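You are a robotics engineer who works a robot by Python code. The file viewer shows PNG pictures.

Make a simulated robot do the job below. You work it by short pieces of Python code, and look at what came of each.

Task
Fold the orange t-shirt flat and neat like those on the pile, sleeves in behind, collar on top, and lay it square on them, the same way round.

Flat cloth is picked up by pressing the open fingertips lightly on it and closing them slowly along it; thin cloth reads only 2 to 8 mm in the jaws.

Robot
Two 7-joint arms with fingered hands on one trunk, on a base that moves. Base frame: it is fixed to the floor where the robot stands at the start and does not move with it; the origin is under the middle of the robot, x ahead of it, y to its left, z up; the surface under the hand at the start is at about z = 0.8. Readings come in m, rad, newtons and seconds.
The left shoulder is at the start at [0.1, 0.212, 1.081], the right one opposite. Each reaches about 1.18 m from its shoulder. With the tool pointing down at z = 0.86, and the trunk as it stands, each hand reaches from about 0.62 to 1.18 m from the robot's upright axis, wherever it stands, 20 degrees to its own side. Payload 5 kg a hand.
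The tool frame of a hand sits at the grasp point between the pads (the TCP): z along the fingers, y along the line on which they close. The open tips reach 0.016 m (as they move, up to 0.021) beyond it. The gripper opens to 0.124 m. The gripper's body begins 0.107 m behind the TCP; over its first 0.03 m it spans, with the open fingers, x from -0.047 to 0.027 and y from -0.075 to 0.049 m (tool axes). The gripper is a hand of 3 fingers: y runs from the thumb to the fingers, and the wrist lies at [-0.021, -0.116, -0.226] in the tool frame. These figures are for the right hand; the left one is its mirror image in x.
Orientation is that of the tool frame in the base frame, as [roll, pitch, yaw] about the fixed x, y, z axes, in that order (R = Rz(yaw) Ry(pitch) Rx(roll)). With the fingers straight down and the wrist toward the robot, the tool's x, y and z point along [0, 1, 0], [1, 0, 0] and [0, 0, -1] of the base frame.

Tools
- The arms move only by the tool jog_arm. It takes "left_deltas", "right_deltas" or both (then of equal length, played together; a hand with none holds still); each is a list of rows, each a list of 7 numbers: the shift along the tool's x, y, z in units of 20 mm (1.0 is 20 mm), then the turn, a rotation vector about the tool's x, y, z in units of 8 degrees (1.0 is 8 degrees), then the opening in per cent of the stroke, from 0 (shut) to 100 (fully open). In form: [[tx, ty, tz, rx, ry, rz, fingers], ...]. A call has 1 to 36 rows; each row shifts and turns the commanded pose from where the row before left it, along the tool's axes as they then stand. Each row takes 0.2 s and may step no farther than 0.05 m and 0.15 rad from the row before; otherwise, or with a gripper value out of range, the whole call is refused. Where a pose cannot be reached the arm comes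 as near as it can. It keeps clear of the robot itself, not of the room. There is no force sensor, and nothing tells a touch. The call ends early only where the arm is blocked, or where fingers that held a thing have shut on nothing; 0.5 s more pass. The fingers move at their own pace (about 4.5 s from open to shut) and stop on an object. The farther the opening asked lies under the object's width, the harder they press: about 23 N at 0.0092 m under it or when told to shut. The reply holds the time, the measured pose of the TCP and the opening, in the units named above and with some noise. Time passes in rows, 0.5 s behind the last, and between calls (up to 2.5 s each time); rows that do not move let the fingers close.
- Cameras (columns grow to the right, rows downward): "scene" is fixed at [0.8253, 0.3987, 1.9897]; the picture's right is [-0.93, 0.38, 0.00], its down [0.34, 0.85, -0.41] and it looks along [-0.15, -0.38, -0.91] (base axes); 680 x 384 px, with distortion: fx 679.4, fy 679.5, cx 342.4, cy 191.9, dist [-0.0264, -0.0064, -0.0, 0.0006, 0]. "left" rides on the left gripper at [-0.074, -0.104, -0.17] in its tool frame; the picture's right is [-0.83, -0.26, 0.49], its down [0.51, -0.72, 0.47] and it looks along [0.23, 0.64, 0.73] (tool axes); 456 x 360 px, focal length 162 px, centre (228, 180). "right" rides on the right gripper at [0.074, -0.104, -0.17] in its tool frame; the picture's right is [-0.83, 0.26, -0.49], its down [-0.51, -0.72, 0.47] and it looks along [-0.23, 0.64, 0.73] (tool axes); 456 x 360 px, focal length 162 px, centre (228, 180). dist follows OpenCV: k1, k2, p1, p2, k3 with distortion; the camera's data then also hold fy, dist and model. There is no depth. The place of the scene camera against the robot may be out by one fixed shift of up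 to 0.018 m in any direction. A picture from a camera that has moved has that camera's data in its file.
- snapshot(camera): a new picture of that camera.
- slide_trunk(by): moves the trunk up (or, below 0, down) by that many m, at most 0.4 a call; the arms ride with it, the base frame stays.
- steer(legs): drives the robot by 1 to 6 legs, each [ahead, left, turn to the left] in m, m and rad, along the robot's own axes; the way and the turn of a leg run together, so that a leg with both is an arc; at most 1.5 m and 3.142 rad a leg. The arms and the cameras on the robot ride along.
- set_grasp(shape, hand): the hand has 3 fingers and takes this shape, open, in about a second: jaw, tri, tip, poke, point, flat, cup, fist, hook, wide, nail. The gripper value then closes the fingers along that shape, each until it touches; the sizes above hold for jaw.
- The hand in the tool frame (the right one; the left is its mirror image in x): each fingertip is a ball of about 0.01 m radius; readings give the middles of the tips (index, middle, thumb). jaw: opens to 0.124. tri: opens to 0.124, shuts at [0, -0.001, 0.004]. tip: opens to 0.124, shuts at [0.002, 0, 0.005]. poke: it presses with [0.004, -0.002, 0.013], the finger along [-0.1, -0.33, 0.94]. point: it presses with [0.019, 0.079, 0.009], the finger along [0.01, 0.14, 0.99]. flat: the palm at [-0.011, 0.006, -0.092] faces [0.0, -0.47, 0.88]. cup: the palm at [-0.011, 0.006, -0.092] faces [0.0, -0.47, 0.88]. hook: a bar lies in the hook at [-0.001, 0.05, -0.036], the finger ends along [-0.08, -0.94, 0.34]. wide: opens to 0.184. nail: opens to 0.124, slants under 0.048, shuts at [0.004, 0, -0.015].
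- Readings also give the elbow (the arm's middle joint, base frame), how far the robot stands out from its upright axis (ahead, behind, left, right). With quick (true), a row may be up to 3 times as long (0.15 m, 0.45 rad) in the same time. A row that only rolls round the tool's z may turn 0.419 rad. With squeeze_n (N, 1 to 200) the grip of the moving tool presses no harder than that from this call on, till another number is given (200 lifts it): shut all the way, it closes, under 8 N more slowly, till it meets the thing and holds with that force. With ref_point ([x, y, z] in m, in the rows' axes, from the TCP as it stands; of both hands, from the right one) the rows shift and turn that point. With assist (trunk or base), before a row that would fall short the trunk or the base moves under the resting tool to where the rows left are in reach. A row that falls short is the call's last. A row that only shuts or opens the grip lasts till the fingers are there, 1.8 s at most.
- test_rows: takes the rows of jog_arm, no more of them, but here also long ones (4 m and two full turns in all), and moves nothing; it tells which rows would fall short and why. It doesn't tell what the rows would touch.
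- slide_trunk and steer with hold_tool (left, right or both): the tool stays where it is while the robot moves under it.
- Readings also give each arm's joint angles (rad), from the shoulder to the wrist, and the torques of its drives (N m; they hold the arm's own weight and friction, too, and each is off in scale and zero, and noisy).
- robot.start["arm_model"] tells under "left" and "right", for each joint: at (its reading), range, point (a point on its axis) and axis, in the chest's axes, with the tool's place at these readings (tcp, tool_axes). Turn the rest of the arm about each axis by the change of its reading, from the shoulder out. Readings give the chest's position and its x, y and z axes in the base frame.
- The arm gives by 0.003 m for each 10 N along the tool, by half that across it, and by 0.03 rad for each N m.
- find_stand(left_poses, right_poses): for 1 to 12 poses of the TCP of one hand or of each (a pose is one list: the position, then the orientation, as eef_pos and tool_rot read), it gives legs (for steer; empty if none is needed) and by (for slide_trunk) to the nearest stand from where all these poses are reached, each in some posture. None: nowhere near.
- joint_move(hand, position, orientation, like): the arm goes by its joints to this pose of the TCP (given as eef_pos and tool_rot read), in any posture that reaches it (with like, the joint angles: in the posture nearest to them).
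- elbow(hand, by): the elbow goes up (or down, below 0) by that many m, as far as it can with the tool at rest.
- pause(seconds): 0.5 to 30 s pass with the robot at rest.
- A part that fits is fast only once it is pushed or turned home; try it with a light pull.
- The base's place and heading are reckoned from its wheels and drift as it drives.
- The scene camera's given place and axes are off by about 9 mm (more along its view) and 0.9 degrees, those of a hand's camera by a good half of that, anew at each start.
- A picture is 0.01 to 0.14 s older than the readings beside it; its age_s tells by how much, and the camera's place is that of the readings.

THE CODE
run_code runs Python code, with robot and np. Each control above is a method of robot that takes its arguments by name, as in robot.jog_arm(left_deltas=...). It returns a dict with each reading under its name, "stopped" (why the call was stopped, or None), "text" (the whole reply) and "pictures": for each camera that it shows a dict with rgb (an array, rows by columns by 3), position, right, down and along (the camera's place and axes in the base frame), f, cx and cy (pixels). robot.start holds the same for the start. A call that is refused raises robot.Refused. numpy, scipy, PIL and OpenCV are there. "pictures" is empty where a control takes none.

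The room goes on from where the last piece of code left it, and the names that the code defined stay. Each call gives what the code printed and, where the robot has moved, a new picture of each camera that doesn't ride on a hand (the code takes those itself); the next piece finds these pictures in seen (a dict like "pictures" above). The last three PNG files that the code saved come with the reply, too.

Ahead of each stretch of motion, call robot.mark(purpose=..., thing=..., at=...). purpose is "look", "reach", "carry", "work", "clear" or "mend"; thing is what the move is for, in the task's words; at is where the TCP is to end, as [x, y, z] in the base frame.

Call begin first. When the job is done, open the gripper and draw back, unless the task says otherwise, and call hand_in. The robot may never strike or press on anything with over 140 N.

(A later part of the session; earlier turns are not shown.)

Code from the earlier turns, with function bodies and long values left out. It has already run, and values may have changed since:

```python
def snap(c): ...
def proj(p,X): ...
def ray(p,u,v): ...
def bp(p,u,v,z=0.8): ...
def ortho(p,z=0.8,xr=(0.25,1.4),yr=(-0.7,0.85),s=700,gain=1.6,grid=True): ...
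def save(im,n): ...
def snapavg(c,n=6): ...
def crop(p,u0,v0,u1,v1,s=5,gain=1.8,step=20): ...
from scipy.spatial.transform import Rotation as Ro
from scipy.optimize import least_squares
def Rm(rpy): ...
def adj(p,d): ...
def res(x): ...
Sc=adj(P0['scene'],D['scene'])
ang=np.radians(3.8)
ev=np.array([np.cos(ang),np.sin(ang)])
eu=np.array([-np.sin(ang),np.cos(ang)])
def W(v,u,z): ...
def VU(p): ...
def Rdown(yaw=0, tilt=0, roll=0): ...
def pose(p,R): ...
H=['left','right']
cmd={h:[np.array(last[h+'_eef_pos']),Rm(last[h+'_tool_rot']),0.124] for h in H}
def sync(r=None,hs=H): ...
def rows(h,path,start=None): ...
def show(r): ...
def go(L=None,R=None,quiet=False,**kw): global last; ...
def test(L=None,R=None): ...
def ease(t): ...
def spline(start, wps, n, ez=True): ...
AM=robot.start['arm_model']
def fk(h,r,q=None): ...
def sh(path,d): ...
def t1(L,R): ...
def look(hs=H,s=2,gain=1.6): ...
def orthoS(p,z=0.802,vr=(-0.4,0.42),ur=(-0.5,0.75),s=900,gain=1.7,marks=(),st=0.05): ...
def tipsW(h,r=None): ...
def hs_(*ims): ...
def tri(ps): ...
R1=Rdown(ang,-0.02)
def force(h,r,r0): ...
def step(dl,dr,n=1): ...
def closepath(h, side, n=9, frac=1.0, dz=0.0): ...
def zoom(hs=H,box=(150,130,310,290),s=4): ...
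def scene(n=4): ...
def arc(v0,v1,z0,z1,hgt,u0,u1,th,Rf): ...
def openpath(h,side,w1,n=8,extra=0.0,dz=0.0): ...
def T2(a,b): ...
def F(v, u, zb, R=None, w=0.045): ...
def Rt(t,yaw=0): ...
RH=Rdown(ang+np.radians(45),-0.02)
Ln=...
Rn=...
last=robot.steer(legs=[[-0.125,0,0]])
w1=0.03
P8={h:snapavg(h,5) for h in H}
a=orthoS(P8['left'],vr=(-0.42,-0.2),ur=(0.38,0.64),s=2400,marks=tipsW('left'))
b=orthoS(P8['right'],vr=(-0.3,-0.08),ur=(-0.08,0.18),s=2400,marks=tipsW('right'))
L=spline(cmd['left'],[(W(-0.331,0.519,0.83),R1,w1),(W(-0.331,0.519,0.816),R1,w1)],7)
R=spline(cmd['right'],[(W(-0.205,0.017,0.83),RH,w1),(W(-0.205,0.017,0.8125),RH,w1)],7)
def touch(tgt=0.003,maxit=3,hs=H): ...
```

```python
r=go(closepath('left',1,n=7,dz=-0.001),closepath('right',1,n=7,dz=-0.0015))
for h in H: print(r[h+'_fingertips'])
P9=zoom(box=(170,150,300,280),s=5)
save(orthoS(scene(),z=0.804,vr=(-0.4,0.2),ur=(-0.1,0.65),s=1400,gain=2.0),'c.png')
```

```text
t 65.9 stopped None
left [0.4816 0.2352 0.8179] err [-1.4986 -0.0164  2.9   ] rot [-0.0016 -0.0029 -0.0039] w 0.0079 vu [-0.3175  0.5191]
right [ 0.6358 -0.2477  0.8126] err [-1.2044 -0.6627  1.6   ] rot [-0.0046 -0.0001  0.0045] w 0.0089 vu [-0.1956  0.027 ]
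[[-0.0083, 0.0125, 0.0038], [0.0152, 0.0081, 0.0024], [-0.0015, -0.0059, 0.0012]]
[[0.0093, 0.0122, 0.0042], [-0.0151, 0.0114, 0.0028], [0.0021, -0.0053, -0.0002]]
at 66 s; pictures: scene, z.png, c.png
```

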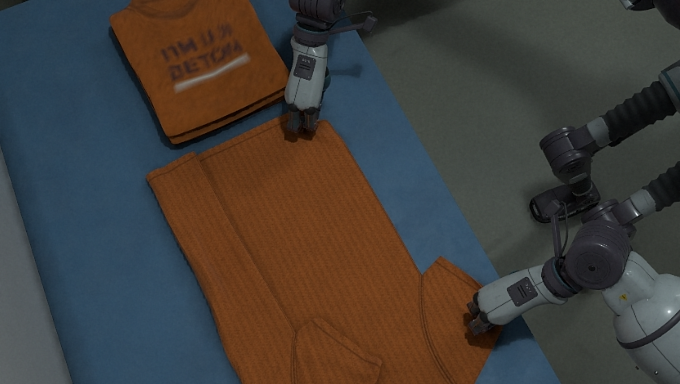

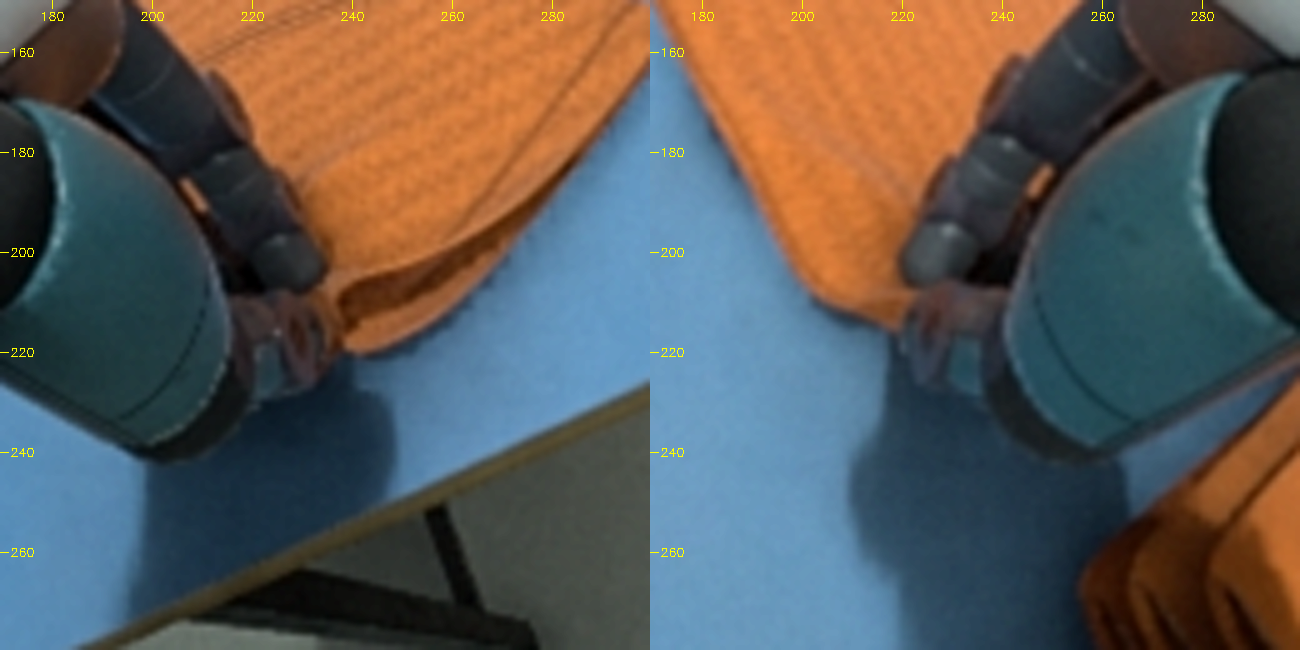

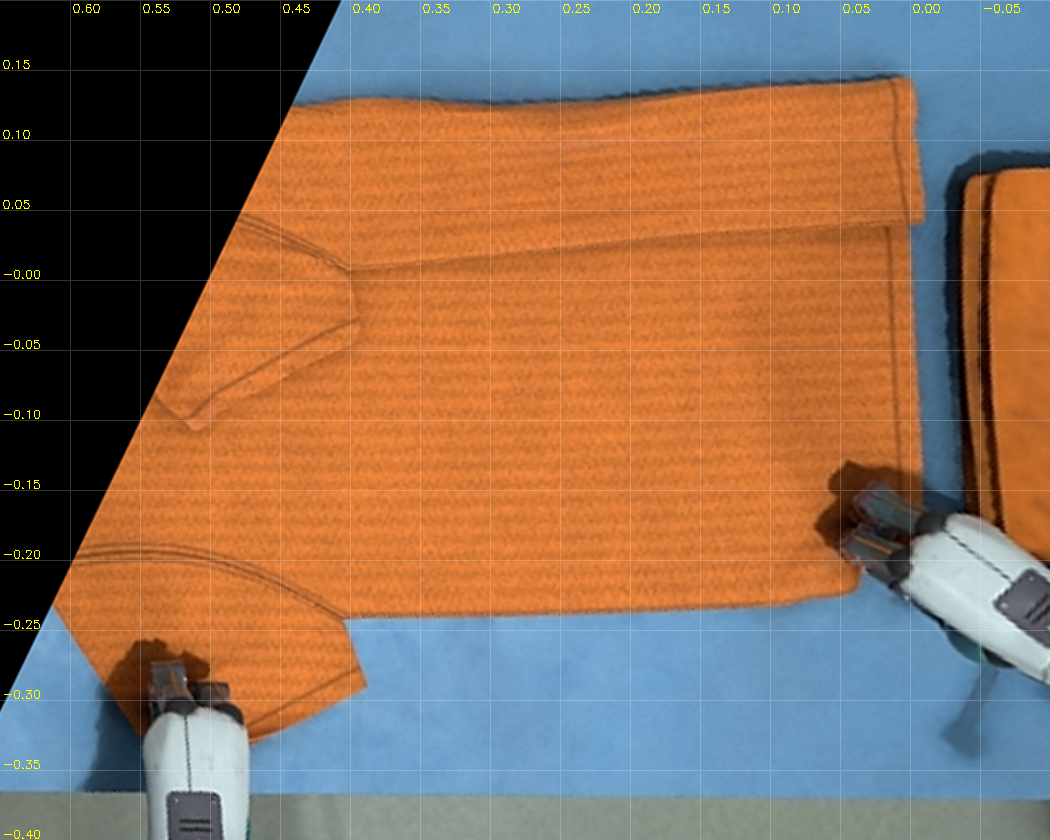

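```python
d=np.radians
L=spline(cmd['left'],[(W(-0.305,0.519,0.85),R1,0),(W(-0.24,0.519,0.925),R1,0),(W(-0.14,0.52,0.968),R1,0),(W(-0.05,0.52,0.93),R1,0),(W(0.0,0.52,0.878),R1,0),(W(0.022,0.52,0.848),R1,0)],26)
R=spline(cmd['right'],[(W(-0.19,0.026,0.828),Rt(-0.02,d(42)),0),(W(-0.163,0.025,0.858),Rt(-0.02,d(25)),0),(W(-0.12,0.024,0.873),Rt(-0.02,d(0)),0),(W(-0.085,0.024,0.86),Rt(-0.02,d(-20)),0),(W(-0.065,0.024,0.843),Rt(-0.02,d(-30)),0),(W(-0.056,0.024,0.832),Rt(-0.02,d(-35)),0)],26)
print(t1(L,R))
robot.mark(purpose='work',thing='orange t-shirt, fold the near side and sleeve in',at=list(map(float,L[-1][0])))
r=go(L,R); P10=look()
save(orthoS(scene(),z=0.806,vr=(-0.3,0.2),ur=(-0.1,0.65),s=1500,gain=2.0),'c.png')
```

```text
every row is in reach
t 72.4 stopped None
left [0.8191 0.2596 0.8479] err [-1.1892  0.9852 -0.1   ] rot [-0.0026  0.003   0.0002] w 0.0025 vu [0.0209 0.5211]
right [ 0.7748 -0.2415  0.8325] err [-0.5325 -0.0359  0.5   ] rot [ 0.0014 -0.      0.0003] w 0.0072 vu [-0.0565  0.024 ]
at 73 s; pictures: scene, left.png, right.png, c.png
```

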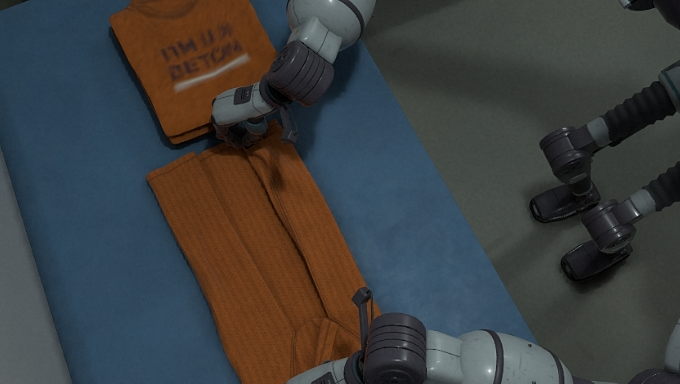

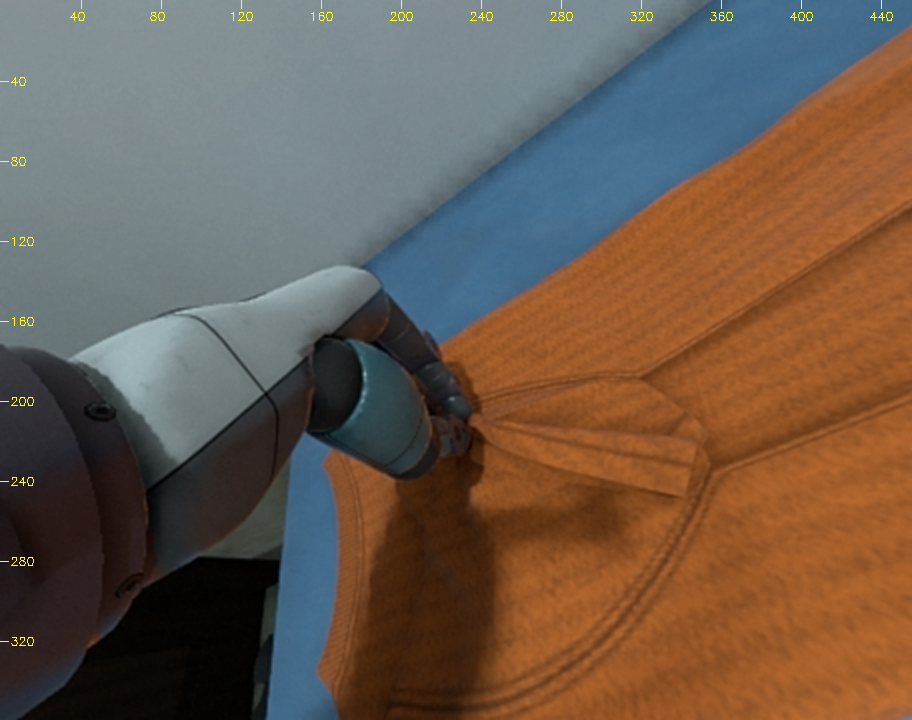

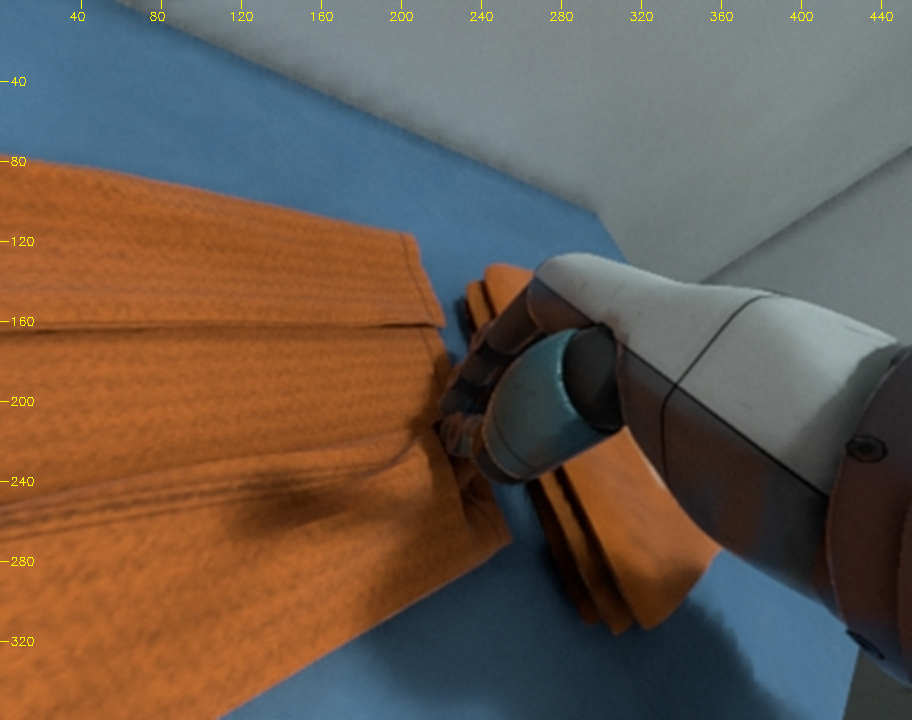

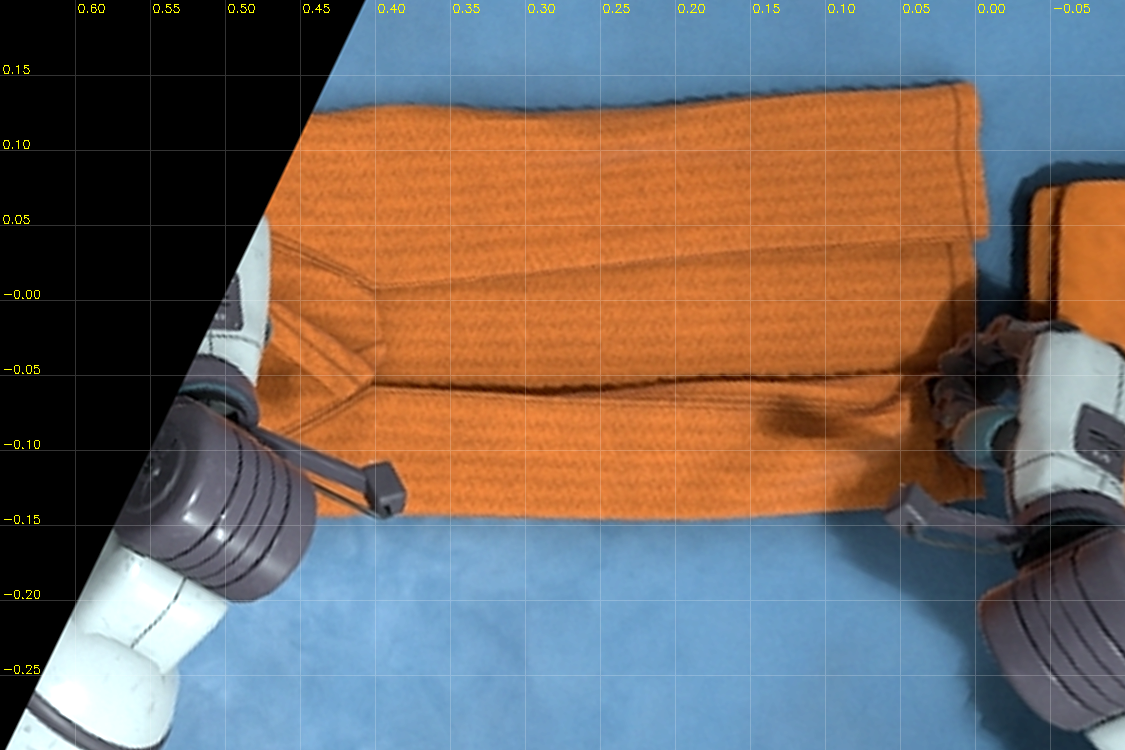

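```python
L=spline(cmd['left'],[(W(0.044,0.52,0.846),R1,0)],5)
R=spline(cmd['right'],[(W(-0.033,0.024,0.831),Rt(-0.02,d(-35)),0)],5)
sl,sr=cmd['left'],cmd['right']; cmd['left'],cmd['right']=list(L[-1]),list(R[-1])
L+=openpath('left',1,0.04,n=8); R+=openpath('right',1,0.04,n=8)
cmd['left'],cmd['right']=sl,sr
r=go(L,R); P10=zoom(box=(160,150,370,300),s=3)
save(orthoS(scene(),z=0.806,vr=(-0.3,0.2),ur=(-0.1,0.65),s=1500,gain=2.0),'c.png')
save(crop(P10['left'],170,150,370,310,s=6,gain=1.9),'a.png');save(crop(P10['right'],90,150,290,310,s=6,gain=1.9),'b.png')
```

```text
t 75.8 stopped None
left [0.8608 0.2612 0.8471] err [-1.3969 -0.1983  1.1   ] rot [-0.0006  0.002   0.0002] w 0.0376 vu [0.0626 0.5199]
right [ 0.8148 -0.2505  0.8326] err [-0.5893 -0.1997  1.6   ] rot [-0.0026 -0.      0.0003] w 0.0404 vu [-0.0172  0.0124]
at 76 s; pictures: scene, c.png, a.png, b.png
```

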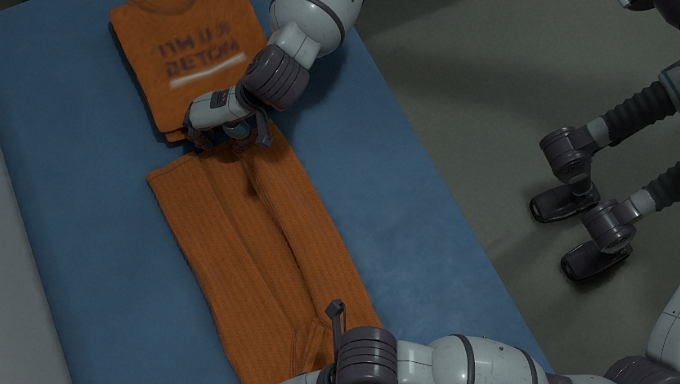

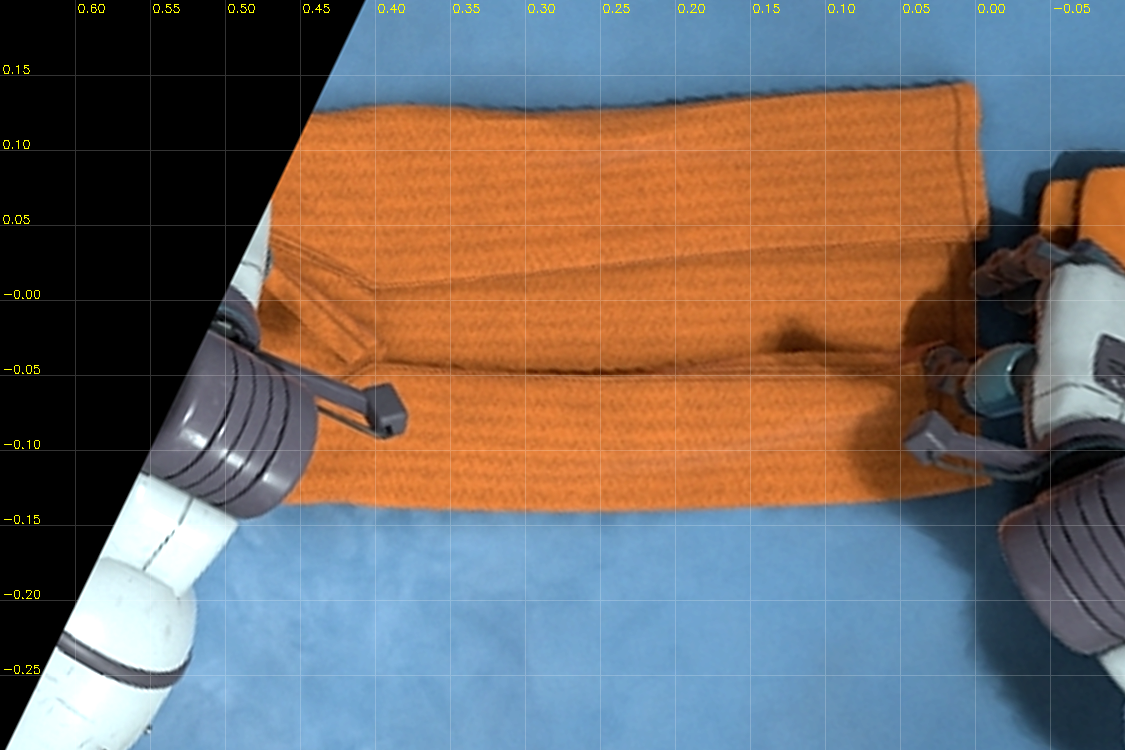

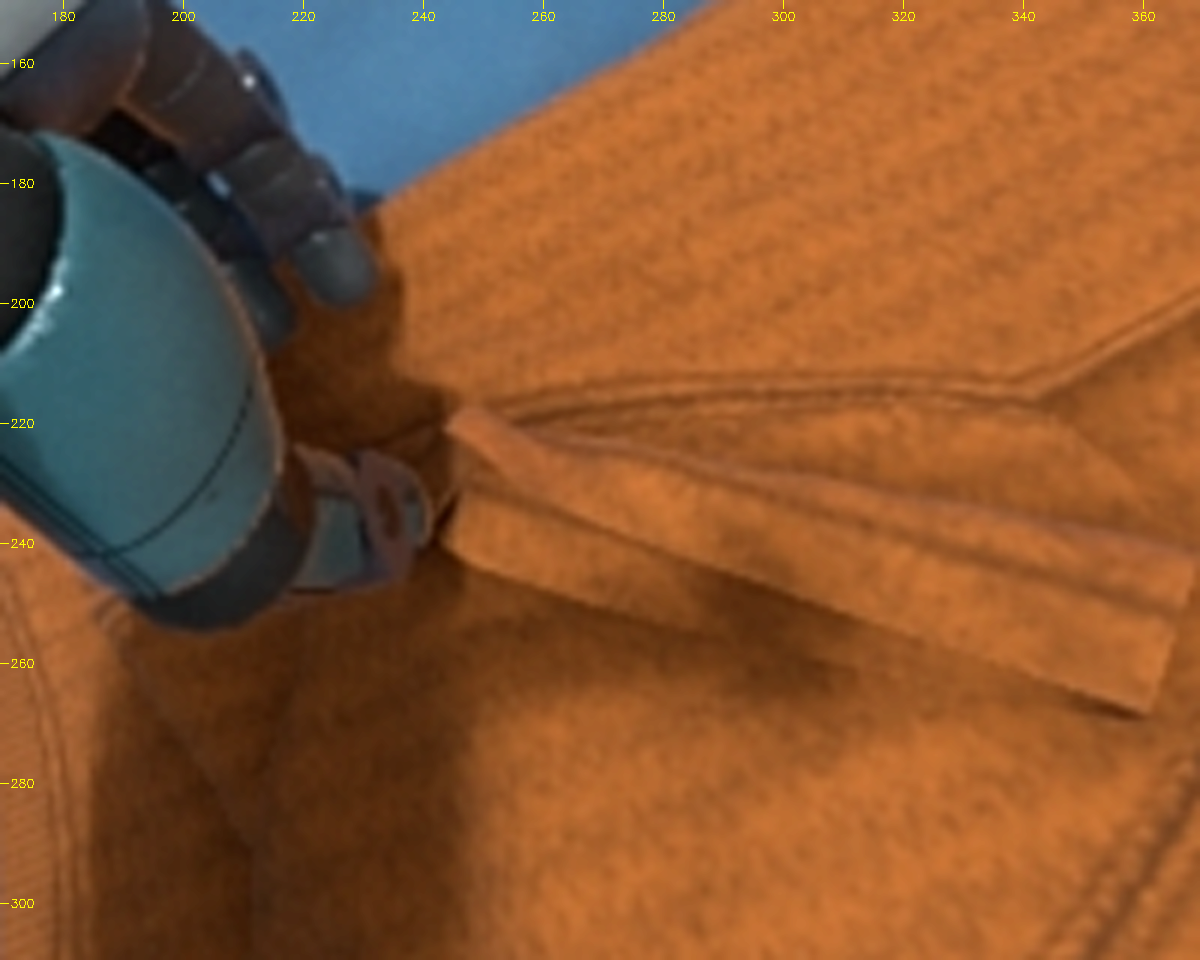

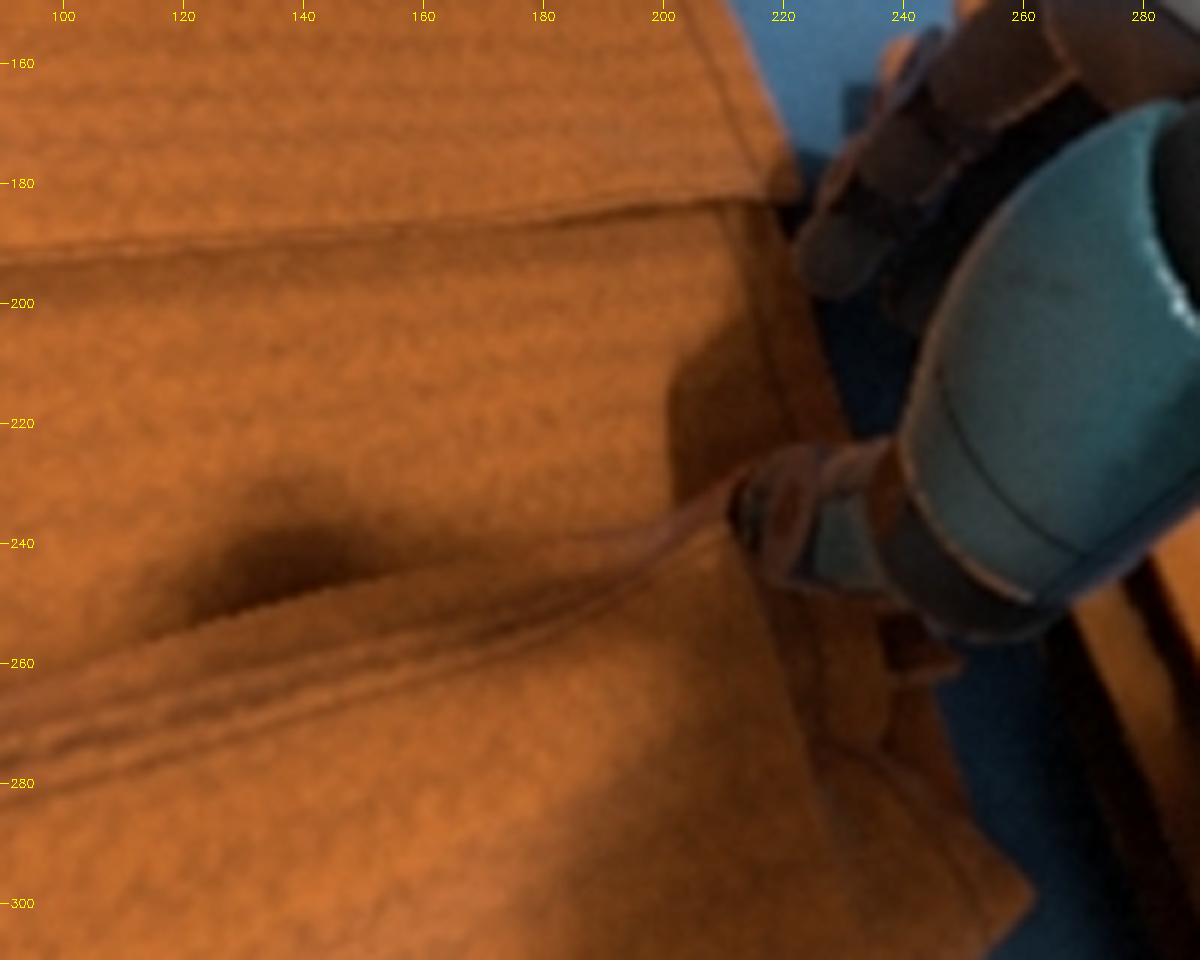

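```python
L=spline(cmd['left'],[(W(0.078,0.52,0.856),R1,0.04),(W(0.09,0.54,0.90),R1,0.04)],8)
R=spline(cmd['right'],[(W(-0.008,0.028,0.842),Rt(-0.02,d(-30)),0.04),(W(0.0,0.03,0.90),Rt(-0.02,d(-10)),0.04)],8)
robot.mark(purpose='clear',thing='orange t-shirt, near flap',at=list(map(float,L[-1][0])))
r=go(L,R); P11={h:snapavg(h,6) for h in H}; s11=scene(8)
save(orthoS(s11,z=0.806,vr=(-0.3,0.2),ur=(-0.4,0.6),s=1300,gain=2.0),'c.png')
save(crop(P11['left'],130,170,370,360,s=5,gain=1.9),'a.png');save(crop(P11['right'],70,150,290,330,s=5,gain=1.9),'b.png')
```

```text
t 77.8 stopped None
left [0.8846 0.2834 0.9011] err [-2.2142  0.3226  1.1   ] rot [-0.0006  0.002  -0.0018] w 0.0393 vu [0.0878 0.5405]
right [ 0.83   -0.232   0.9012] err [-0.8118 -0.234   1.2   ] rot [-0.0026 -0.004   0.0015] w 0.0406 vu [-0.0008  0.0298]
at 78 s; pictures: scene, c.png, a.png, b.png
```

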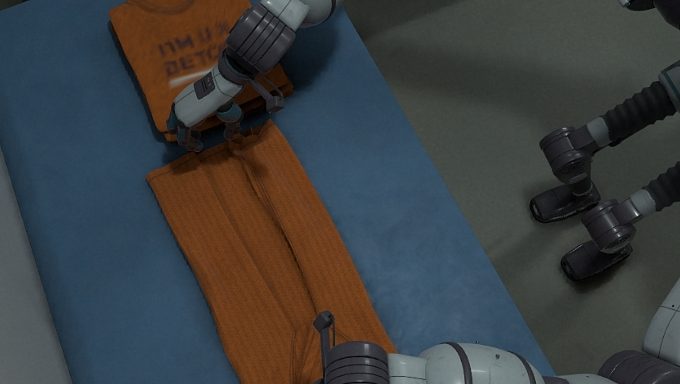

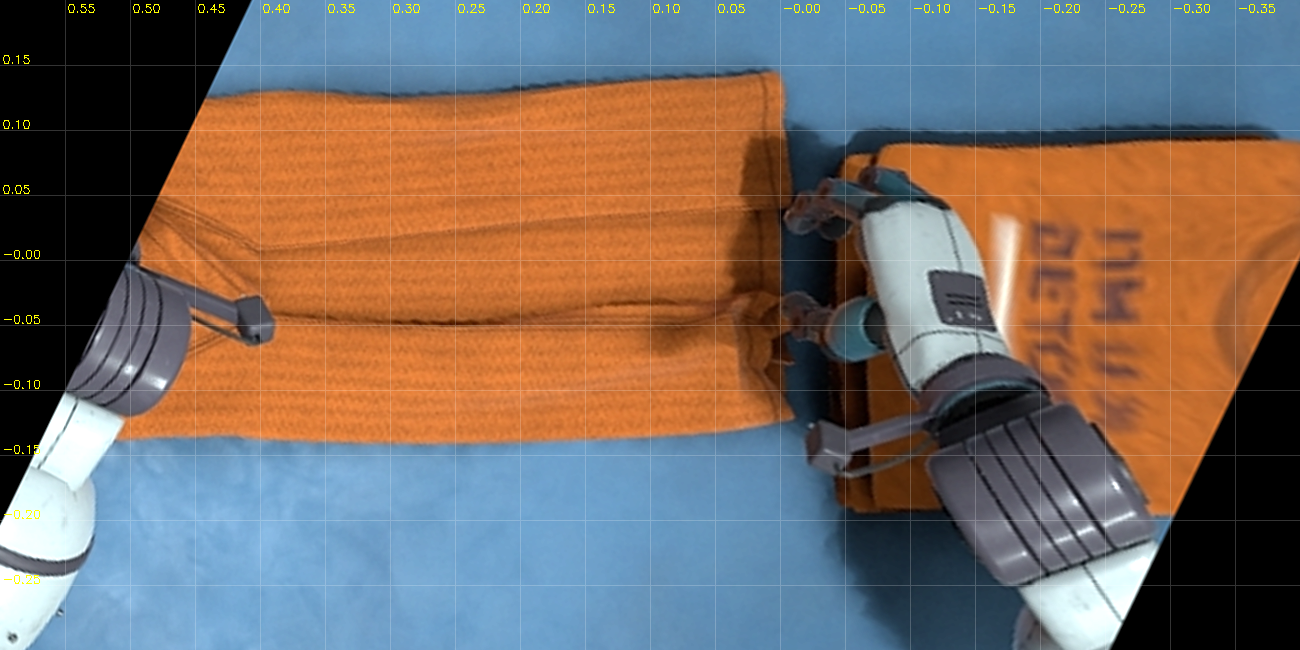

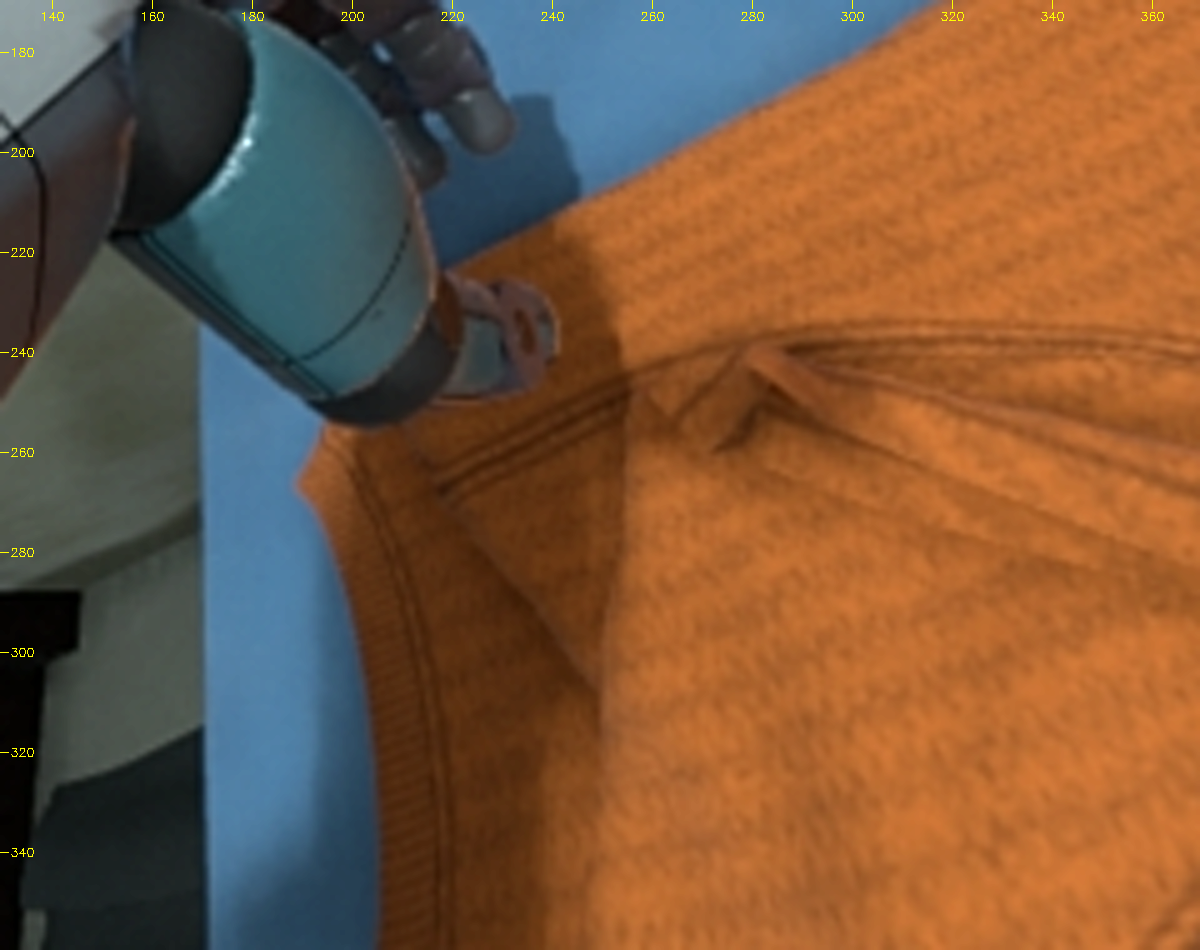

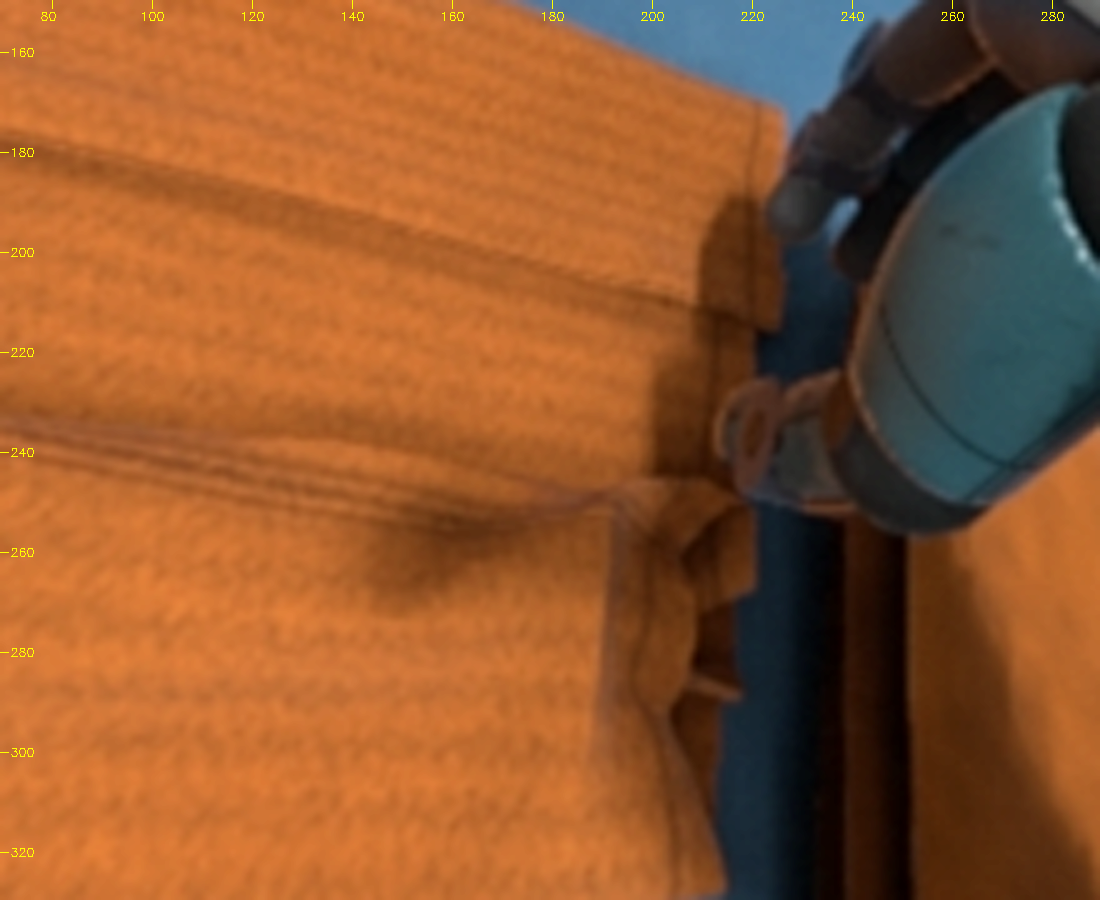

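```python
print('sleeve apex',T2((P10['left'],(247,218)),(P11['left'],(282,239))))
print('sleeve tip?',T2((P10['left'],(243,239.5)),(P11['left'],(272,259.5))))
print('far armpit',T2((P10['left'],(340,213)),(s11,(296.5,331))))
print('cuff low corner',VU(bp(P10['left'],360,268,0.825)))
save(crop(s11,200,100,300,180,s=10,gain=2.8,step=10),'a.png')
save(crop(P11['right'],170,230,240,335,s=10,gain=2.6,step=10),'b.png')
save(hs_(ortho(s11,z=0.85,xr=(0.55,1.05),yr=(-0.75,-0.2),s=1200),ortho(Sc,z=0.85,xr=(0.55,1.05),yr=(-0.75,-0.2),s=1200)),'c.png')
```

```text
sleeve apex (array([0.0508, 0.4989, 0.8291]), array([0.3, 0.2]))
sleeve tip? (array([0.0433, 0.5313, 0.7861]), array([1.7, 1.6]))
far armpit (array([0.0047, 0.4101, 0.8427]), array([0.6, 0.3]))
cuff low corner [-0.0367  0.4229]
at 78 s; pictures: a.png, b.png, c.png
```

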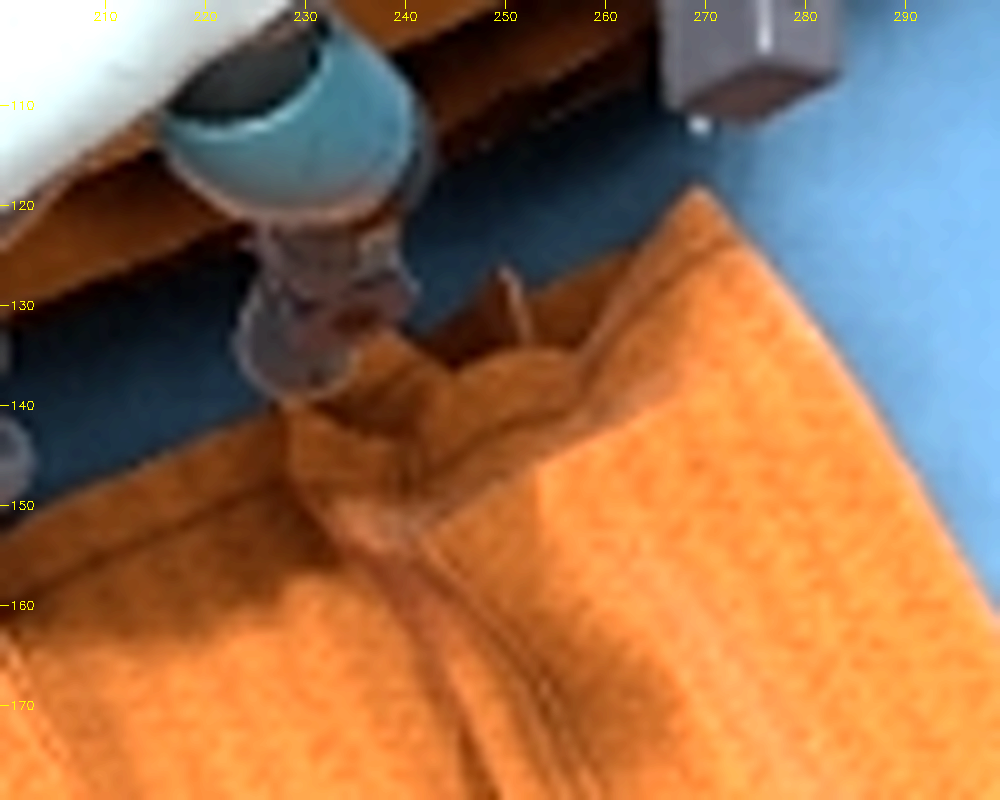

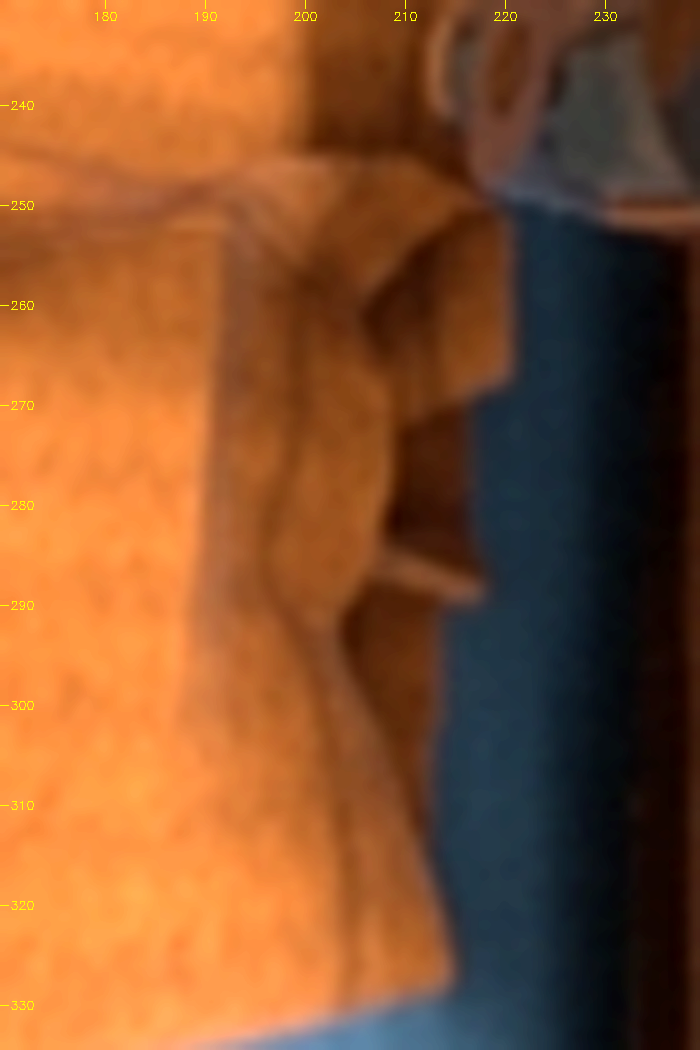

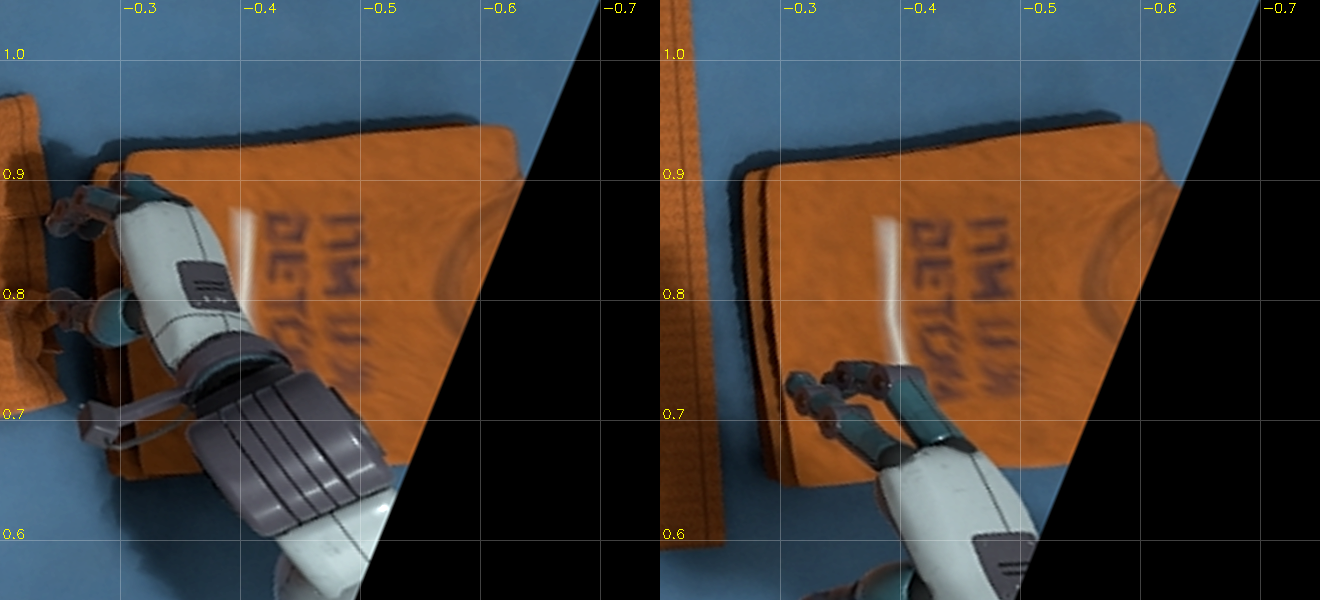

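```python
EV=np.r_[ev,0]; EU=np.r_[eu,0]
def Rv(th,R): return Ro.from_rotvec(EV*th).as_matrix()@R   # +th: +u -> up -> -u
def base_T(b): return np.array([b[0],b[1],0]),Ro.from_euler('z',b[2]).as_matrix()
def emul(path,b):
    p0,Q0=base_T(last['robot x, y, heading']); p1,Q1=base_T(b)
    return [(p0+Q0@Q1.T@(p-p1),Q0@Q1.T@R,w) for p,R,w in path]
def hem_path(yl,yr):
    pts=[(0.04,0.89),(0.04,0.815),(0.02,0.9),(-0.1,0.98),(-0.22,0.97),(-0.32,0.87),(-0.32,0.95)]
    L=[(W(0.13-0.055*np.clip(-u/0.3,0,1),u,z),Rt(-0.02,d(yl)),0.02) for u,z in pts]
    R=[(W(-0.105-0.055*np.clip(-u/0.3,0,1),u,z),Rt(-0.02,d(yr)),0.02) for u,z in pts]
    return L,R
def fold_path(yl,yr,t0,t1_):
    pts=[(0.29,0.9,0),(0.29,0.815,0),(0.25,0.93,0.1),(0.15,1.06,0.25),(-0.035,1.17,0.5),(-0.2,1.04,0.75),(-0.33,0.92,0.95),(-0.35,0.895,1),(-0.39,0.93,1)]
    L=[(W(0.07,u,z),Rv(d((t1_-t0)*f),Rdown(ang+d(yl),-0.02,d(-t0))),0.02) for u,z,f in pts]
    R=[(W(-0.16,u,z),Rv(d((t1_-t0)*f),Rdown(ang+d(yr),-0.02,d(-t0))),0.02) for u,z,f in pts]
    return L,R
print(Rdown(0,0,d(25))[:,2], Rv(d(30),Rdown(0))[:,2])
for b in [(-0.06,-0.3,0),(0.0,-0.3,0),(-0.06,-0.4,0),(-0.06,-0.2,0)]:
    for yl,yr in [(-25,15)]:
        L,R=hem_path(yl,yr); print(b,'hem',t1(emul(L,b),emul(R,b)))
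```

```text
[ 0.      0.4226 -0.9063] [-0.0331  0.4989 -0.866 ]
(-0.06, -0.3, 0) hem every row is in reach
(0.0, -0.3, 0) hem every row is in reach
(-0.06, -0.4, 0) hem every row is in reach
(-0.06, -0.2, 0) hem left hand would fall short: row 6, 7 (row 6: joint 2 at its end (1 is at the shoulder); short by 0.06 m and 0.0 rad; no clear posture reaches the last pose from here; it does with the base 0.071 m ahead and -0.071 to the left and the trunk moved by -0.15; with assist the robot looks for a place from which the rows are in reach)
at 78 s; pictures: scene
```

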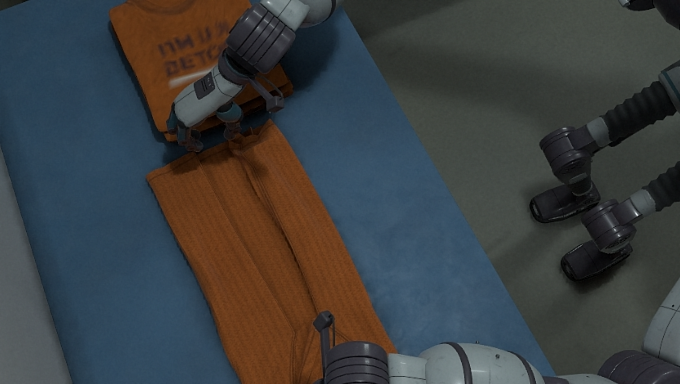

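```python
def chest_at(b,r=None):
    r=r or last
    p0,Q0=base_T(r['robot x, y, heading']); p1,Q1=base_T(b); q=dict(r)
    q['chest position']=p1+Q1@Q0.T@(np.array(r['chest position'])-p0); q['chest axes']=(Q1@Q0.T@np.array(r['chest axes']).T).T
    return q
def ik(h,r,p,R,q0,qref=None,it=40):
    rg=np.array(AM[h]['range']); q=np.array(q0,float); qref=np.array(q0) if qref is None else qref
    def f(q):
        t,Rr,pts,axs,J=fk(h,r,q)
        return np.r_[(t-p)*100,Ro.from_matrix(Rr@R.T).as_rotvec()*30,0.15*(q-qref),0.6*np.maximum(0,np.abs(q-rg.mean(1))-(rg[:,1]-rg[:,0])/2+0.25),8*max(0,0.95-pts[3][2])]
    s=least_squares(f,np.clip(q,rg[:,0]+1e-3,rg[:,1]-1e-3),bounds=(rg[:,0],rg[:,1]),max_nfev=it)
    return s.x,np.linalg.norm(s.fun[:3])/100,np.linalg.norm(s.fun[3:6])/30
def spheres(h,r,q=None,w=0.03):
    t,Rr,pts,axs,J=fk(h,r,q); m=1 if h=='right' else -1
    out=[(pts[3]+(pts[5]-pts[3])*k,rad) for k,rad in zip(np.linspace(0,1,7),[.06,.06,.065,.07,.07,.055,.05])]
    out+=[(pts[1]+(pts[3]-pts[1])*k,0.06) for k in (0.5,0.75)]
    for a,rad in [((-0.02,-0.085,-0.2),.05),((-0.012,-0.05,-0.165),.042),((-0.005,-0.02,-0.125),.04),((-0.003,0.015,-0.095),.037),((0,-0.045,-0.075),.028),((-0.003,0.035,-0.045),.025),((0,-0.035,-0.035),.015),((0,0,-0.003),.018),((0.074,-0.104,-0.17),.025),((0.04,-0.08,-0.17),.015)]:
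        out.append((t+Rr@(np.array(a)*[m,1,1]),rad))
    return out
def gap(r,qL=None,qR=None):
    A=spheres('left',r,qL);B=spheres('right',r,qR)
    g=min((np.linalg.norm(a-b)-ra-rb,i,j) for i,(a,ra) in enumerate(A) for j,(b,rb) in enumerate(B))
    lowL=min(a[2]-ra for i,(a,ra) in enumerate(A) if i not in (15,16)); lowR=min(a[2]-ra for i,(a,ra) in enumerate(B) if i not in (15,16))
    return g,lowL,lowR
def simpath(b,L,R,verbose=True):
    r=chest_at(b); qL=last['left_joint angles']; qR=last['right_joint angles']; out=[]
    for l,rr in zip(L,R):
        qL,eL,aL=ik('left',r,l[0],l[1],qL); qR,eR,aR=ik('right',r,rr[0],rr[1],qR)
        g,lo,lo2=gap(r,qL,qR); out.append((g[0],max(eL,eR),max(aL,aR)))
        if verbose: print('gap %.3f'%g[0],g[1:],'low %.3f %.3f'%(lo,lo2),'err %.3f %.3f'%(eL,eR),qL.round(2),qR.round(2))
    return np.array(out)
print(gap(last))
b=(-0.06,-0.35,0)
L,R=hem_path(-25,15); simpath(b,L,R)
for b in [(-0.06,-0.35,0),(-0.06,-0.45,0)]:
  for pr_ in [(-25,15,20,70),(-25,15,20,50),(-25,15,0,50)]:
    L,R=fold_path(*pr_); print(b,pr_,t1(emul(L,b),emul(R,b)))
L,R=fold_path(-25,15,20,70); simpath((-0.06,-0.35,0),L,R)
```

```text
((np.float64(0.30255709778649253), 17, 17), np.float64(0.921565661763215), np.float64(0.9225192634797987))
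gap 0.052 (4, 11) low 0.911 0.911 err 0.000 0.000 [ 1.93  0.43 -0.92  1.12  0.99 -1.26  0.15] [ 2.15  0.38 -1.44  1.75  0.97 -1.35  1.07]
gap 0.055 (3, 17) low 0.836 0.836 err 0.000 0.000 [ 1.87  0.44 -0.97  1.12  0.99 -1.15  0.16] [ 2.07  0.39 -1.49  1.75  0.87 -1.29  1.1 ]
gap 0.057 (4, 11) low 0.921 0.921 err 0.000 0.000 [ 1.97  0.41 -0.96  1.11  1.01 -1.25  0.18] [ 2.16  0.42 -1.42  1.77  0.99 -1.35  1.05]
gap 0.058 (17, 12) low 0.982 1.001 err 0.000 0.000 [ 2.09  0.24 -0.99  1.05  0.97 -1.34  0.3 ] [ 2.23  0.65 -1.33  1.88  1.14 -1.39  0.91]
gap 0.058 (17, 12) low 0.989 0.991 err 0.000 0.000 [ 2.1   0.07 -1.04  0.97  0.9  -1.32  0.41] [ 2.2   0.89 -1.3   1.97  1.21 -1.32  0.77]
gap 0.058 (17, 12) low 0.891 0.891 err 0.000 0.000 [ 2.03 -0.09 -1.11  0.84  0.81 -1.19  0.48] [ 2.06  1.09 -1.36  2.01  1.16 -1.12  0.64]
gap 0.058 (17, 12) low 0.971 0.971 err 0.000 0.000 [ 2.12 -0.11 -1.07  0.8   0.86 -1.27  0.45] [ 2.16  1.08 -1.3   1.98  1.27 -1.23  0.61]
(-0.06, -0.35, 0) (-25, 15, 20, 70) left hand would fall short: row 7, 8, 9 (row 7: joint 2 at its end (1 is at the shoulder); short by 0.1 m and 0.105 rad; no clear posture reaches the last pose from here; it does with the base 0.141 m ahead and -0.141 to the left and the trunk moved by -0.15; with assist the robot looks for a place from which the rows are in reach)
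(-0.06, -0.35, 0) (-25, 15, 20, 50) left hand would fall short: row 8, 9 (row 8: joint 2 at its end (1 is at the shoulder); short by 0.032 m and 0.017 rad; no clear posture reaches the last pose from here; it does with the base 0.141 m ahead and -0.141 to the left; with assist the robot looks for a place from which the rows are in reach)
(-0.06, -0.35, 0) (-25, 15, 0, 50) left hand would fall short: row 7, 8, 9 (row 7: joint 2 at its end (1 is at the shoulder); short by 0.108 m and 0.105 rad; no clear posture reaches the last pose from here; it does with the base 0.141 m ahead and -0.141 to the left and the trunk moved by -0.15; with assist the robot looks for a place from which the rows are in reach)
(-0.06, -0.45, 0) (-25, 15, 20, 70) left hand would fall short: row 8, 9 (row 8: joint 2 at its end (1 is at the shoulder); short by 0.022 m and 0.035 rad; no clear posture reaches the last pose from here; it does with the base 0.071 m ahead and -0.071 to the left and the trunk moved by -0.15; with assist the robot looks for a place from which the rows are in reach)
right hand would fall short: row 1, 2, 3 (row 1: joint 2 at its end (1 is at the shoulder); short by 0.037 m and 0.035 rad; another posture of the arm reaches the last pose; with assist the robot looks for a place from which the rows are in reach)
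(-0.06, -0.45, 0) (-25, 15, 20, 50) right hand would fall short: row 1, 2, 3 (row 1: joint 2 at its end (1 is at the shoulder); short by 0.037 m and 0.035 rad; another posture of the arm reaches the last pose; with assist the robot looks for a place from which the rows are in reach)
(-0.06, -0.45, 0) (-25, 15, 0, 50) left hand would fall short: row 8, 9 (row 8: joint 2 at its end (1 is at the shoulder); short by 0.03 m and 0.035 rad; no clear posture reaches the last pose from here; it does with the base 0.071 m ahead and -0.071 to the left and the trunk moved by -0.15; with assist the robot looks for a place from which the rows are in reach)
gap -0.023 (2, 17) low 0.892 0.919 err 0.000 0.000 [ 1.78  0.72 -0.58  1.07  1.38 -1.39 -0.15] [ 2.28 -0.25 -1.57  1.33  0.91 -1.64  1.11]
gap -0.014 (2, 17) low 0.832 0.834 err 0.000 0.000 [ 1.76  0.79 -0.82  1.06  1.56 -1.19 -0.2 ] [ 2.17 -0.26 -1.63  1.33  0.81 -1.59  1.16]
gap 0.011 (2, 17) low 0.943 0.951 err 0.000 0.000 [ 1.93  0.76 -0.87  1.14  1.46 -1.32 -0.03] [ 2.27 -0.13 -1.49  1.48  0.89 -1.65  1.14]
gap 0.043 (4, 12) low 1.021 1.059 err 0.000 0.000 [ 2.16  0.61 -0.96  1.12  1.34 -1.49  0.13] [ 2.35  0.11 -1.31  1.66  1.01 -1.68  1.1 ]
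gap 0.043 (4, 12) low 1.079 1.056 err 0.000 0.000 [ 2.42  0.22 -1.1   0.83  1.21 -1.63  0.19] [ 2.33  0.49 -1.06  1.83  1.19 -1.62  0.98]
gap 0.056 (4, 12) low 1.050 0.976 err 0.000 0.000 [ 2.36 -0.11 -1.26  0.59  1.07 -1.55  0.24] [ 2.    0.93 -0.97  2.03  1.24 -1.24  0.87]
gap 0.053 (17, 12) low 0.926 0.940 err 0.028 0.000 [ 2.3  -0.4  -1.57  0.3   1.15 -1.38  0.27] [ 1.71  1.22 -0.97  1.97  1.46 -0.8   0.58]
gap 0.040 (17, 12) low 0.902 0.914 err 0.039 0.000 [ 2.27 -0.4  -1.57  0.35  1.09 -1.37  0.31] [ 1.65  1.25 -0.97  1.94  1.54 -0.71  0.49]
gap 0.021 (17, 12) low 0.936 0.949 err 0.056 0.000 [ 2.31 -0.4  -1.57  0.4   1.11 -1.37  0.35] [ 1.68  1.29 -0.93  1.89  1.67 -0.77  0.38]
at 78 s; pictures: scene
```

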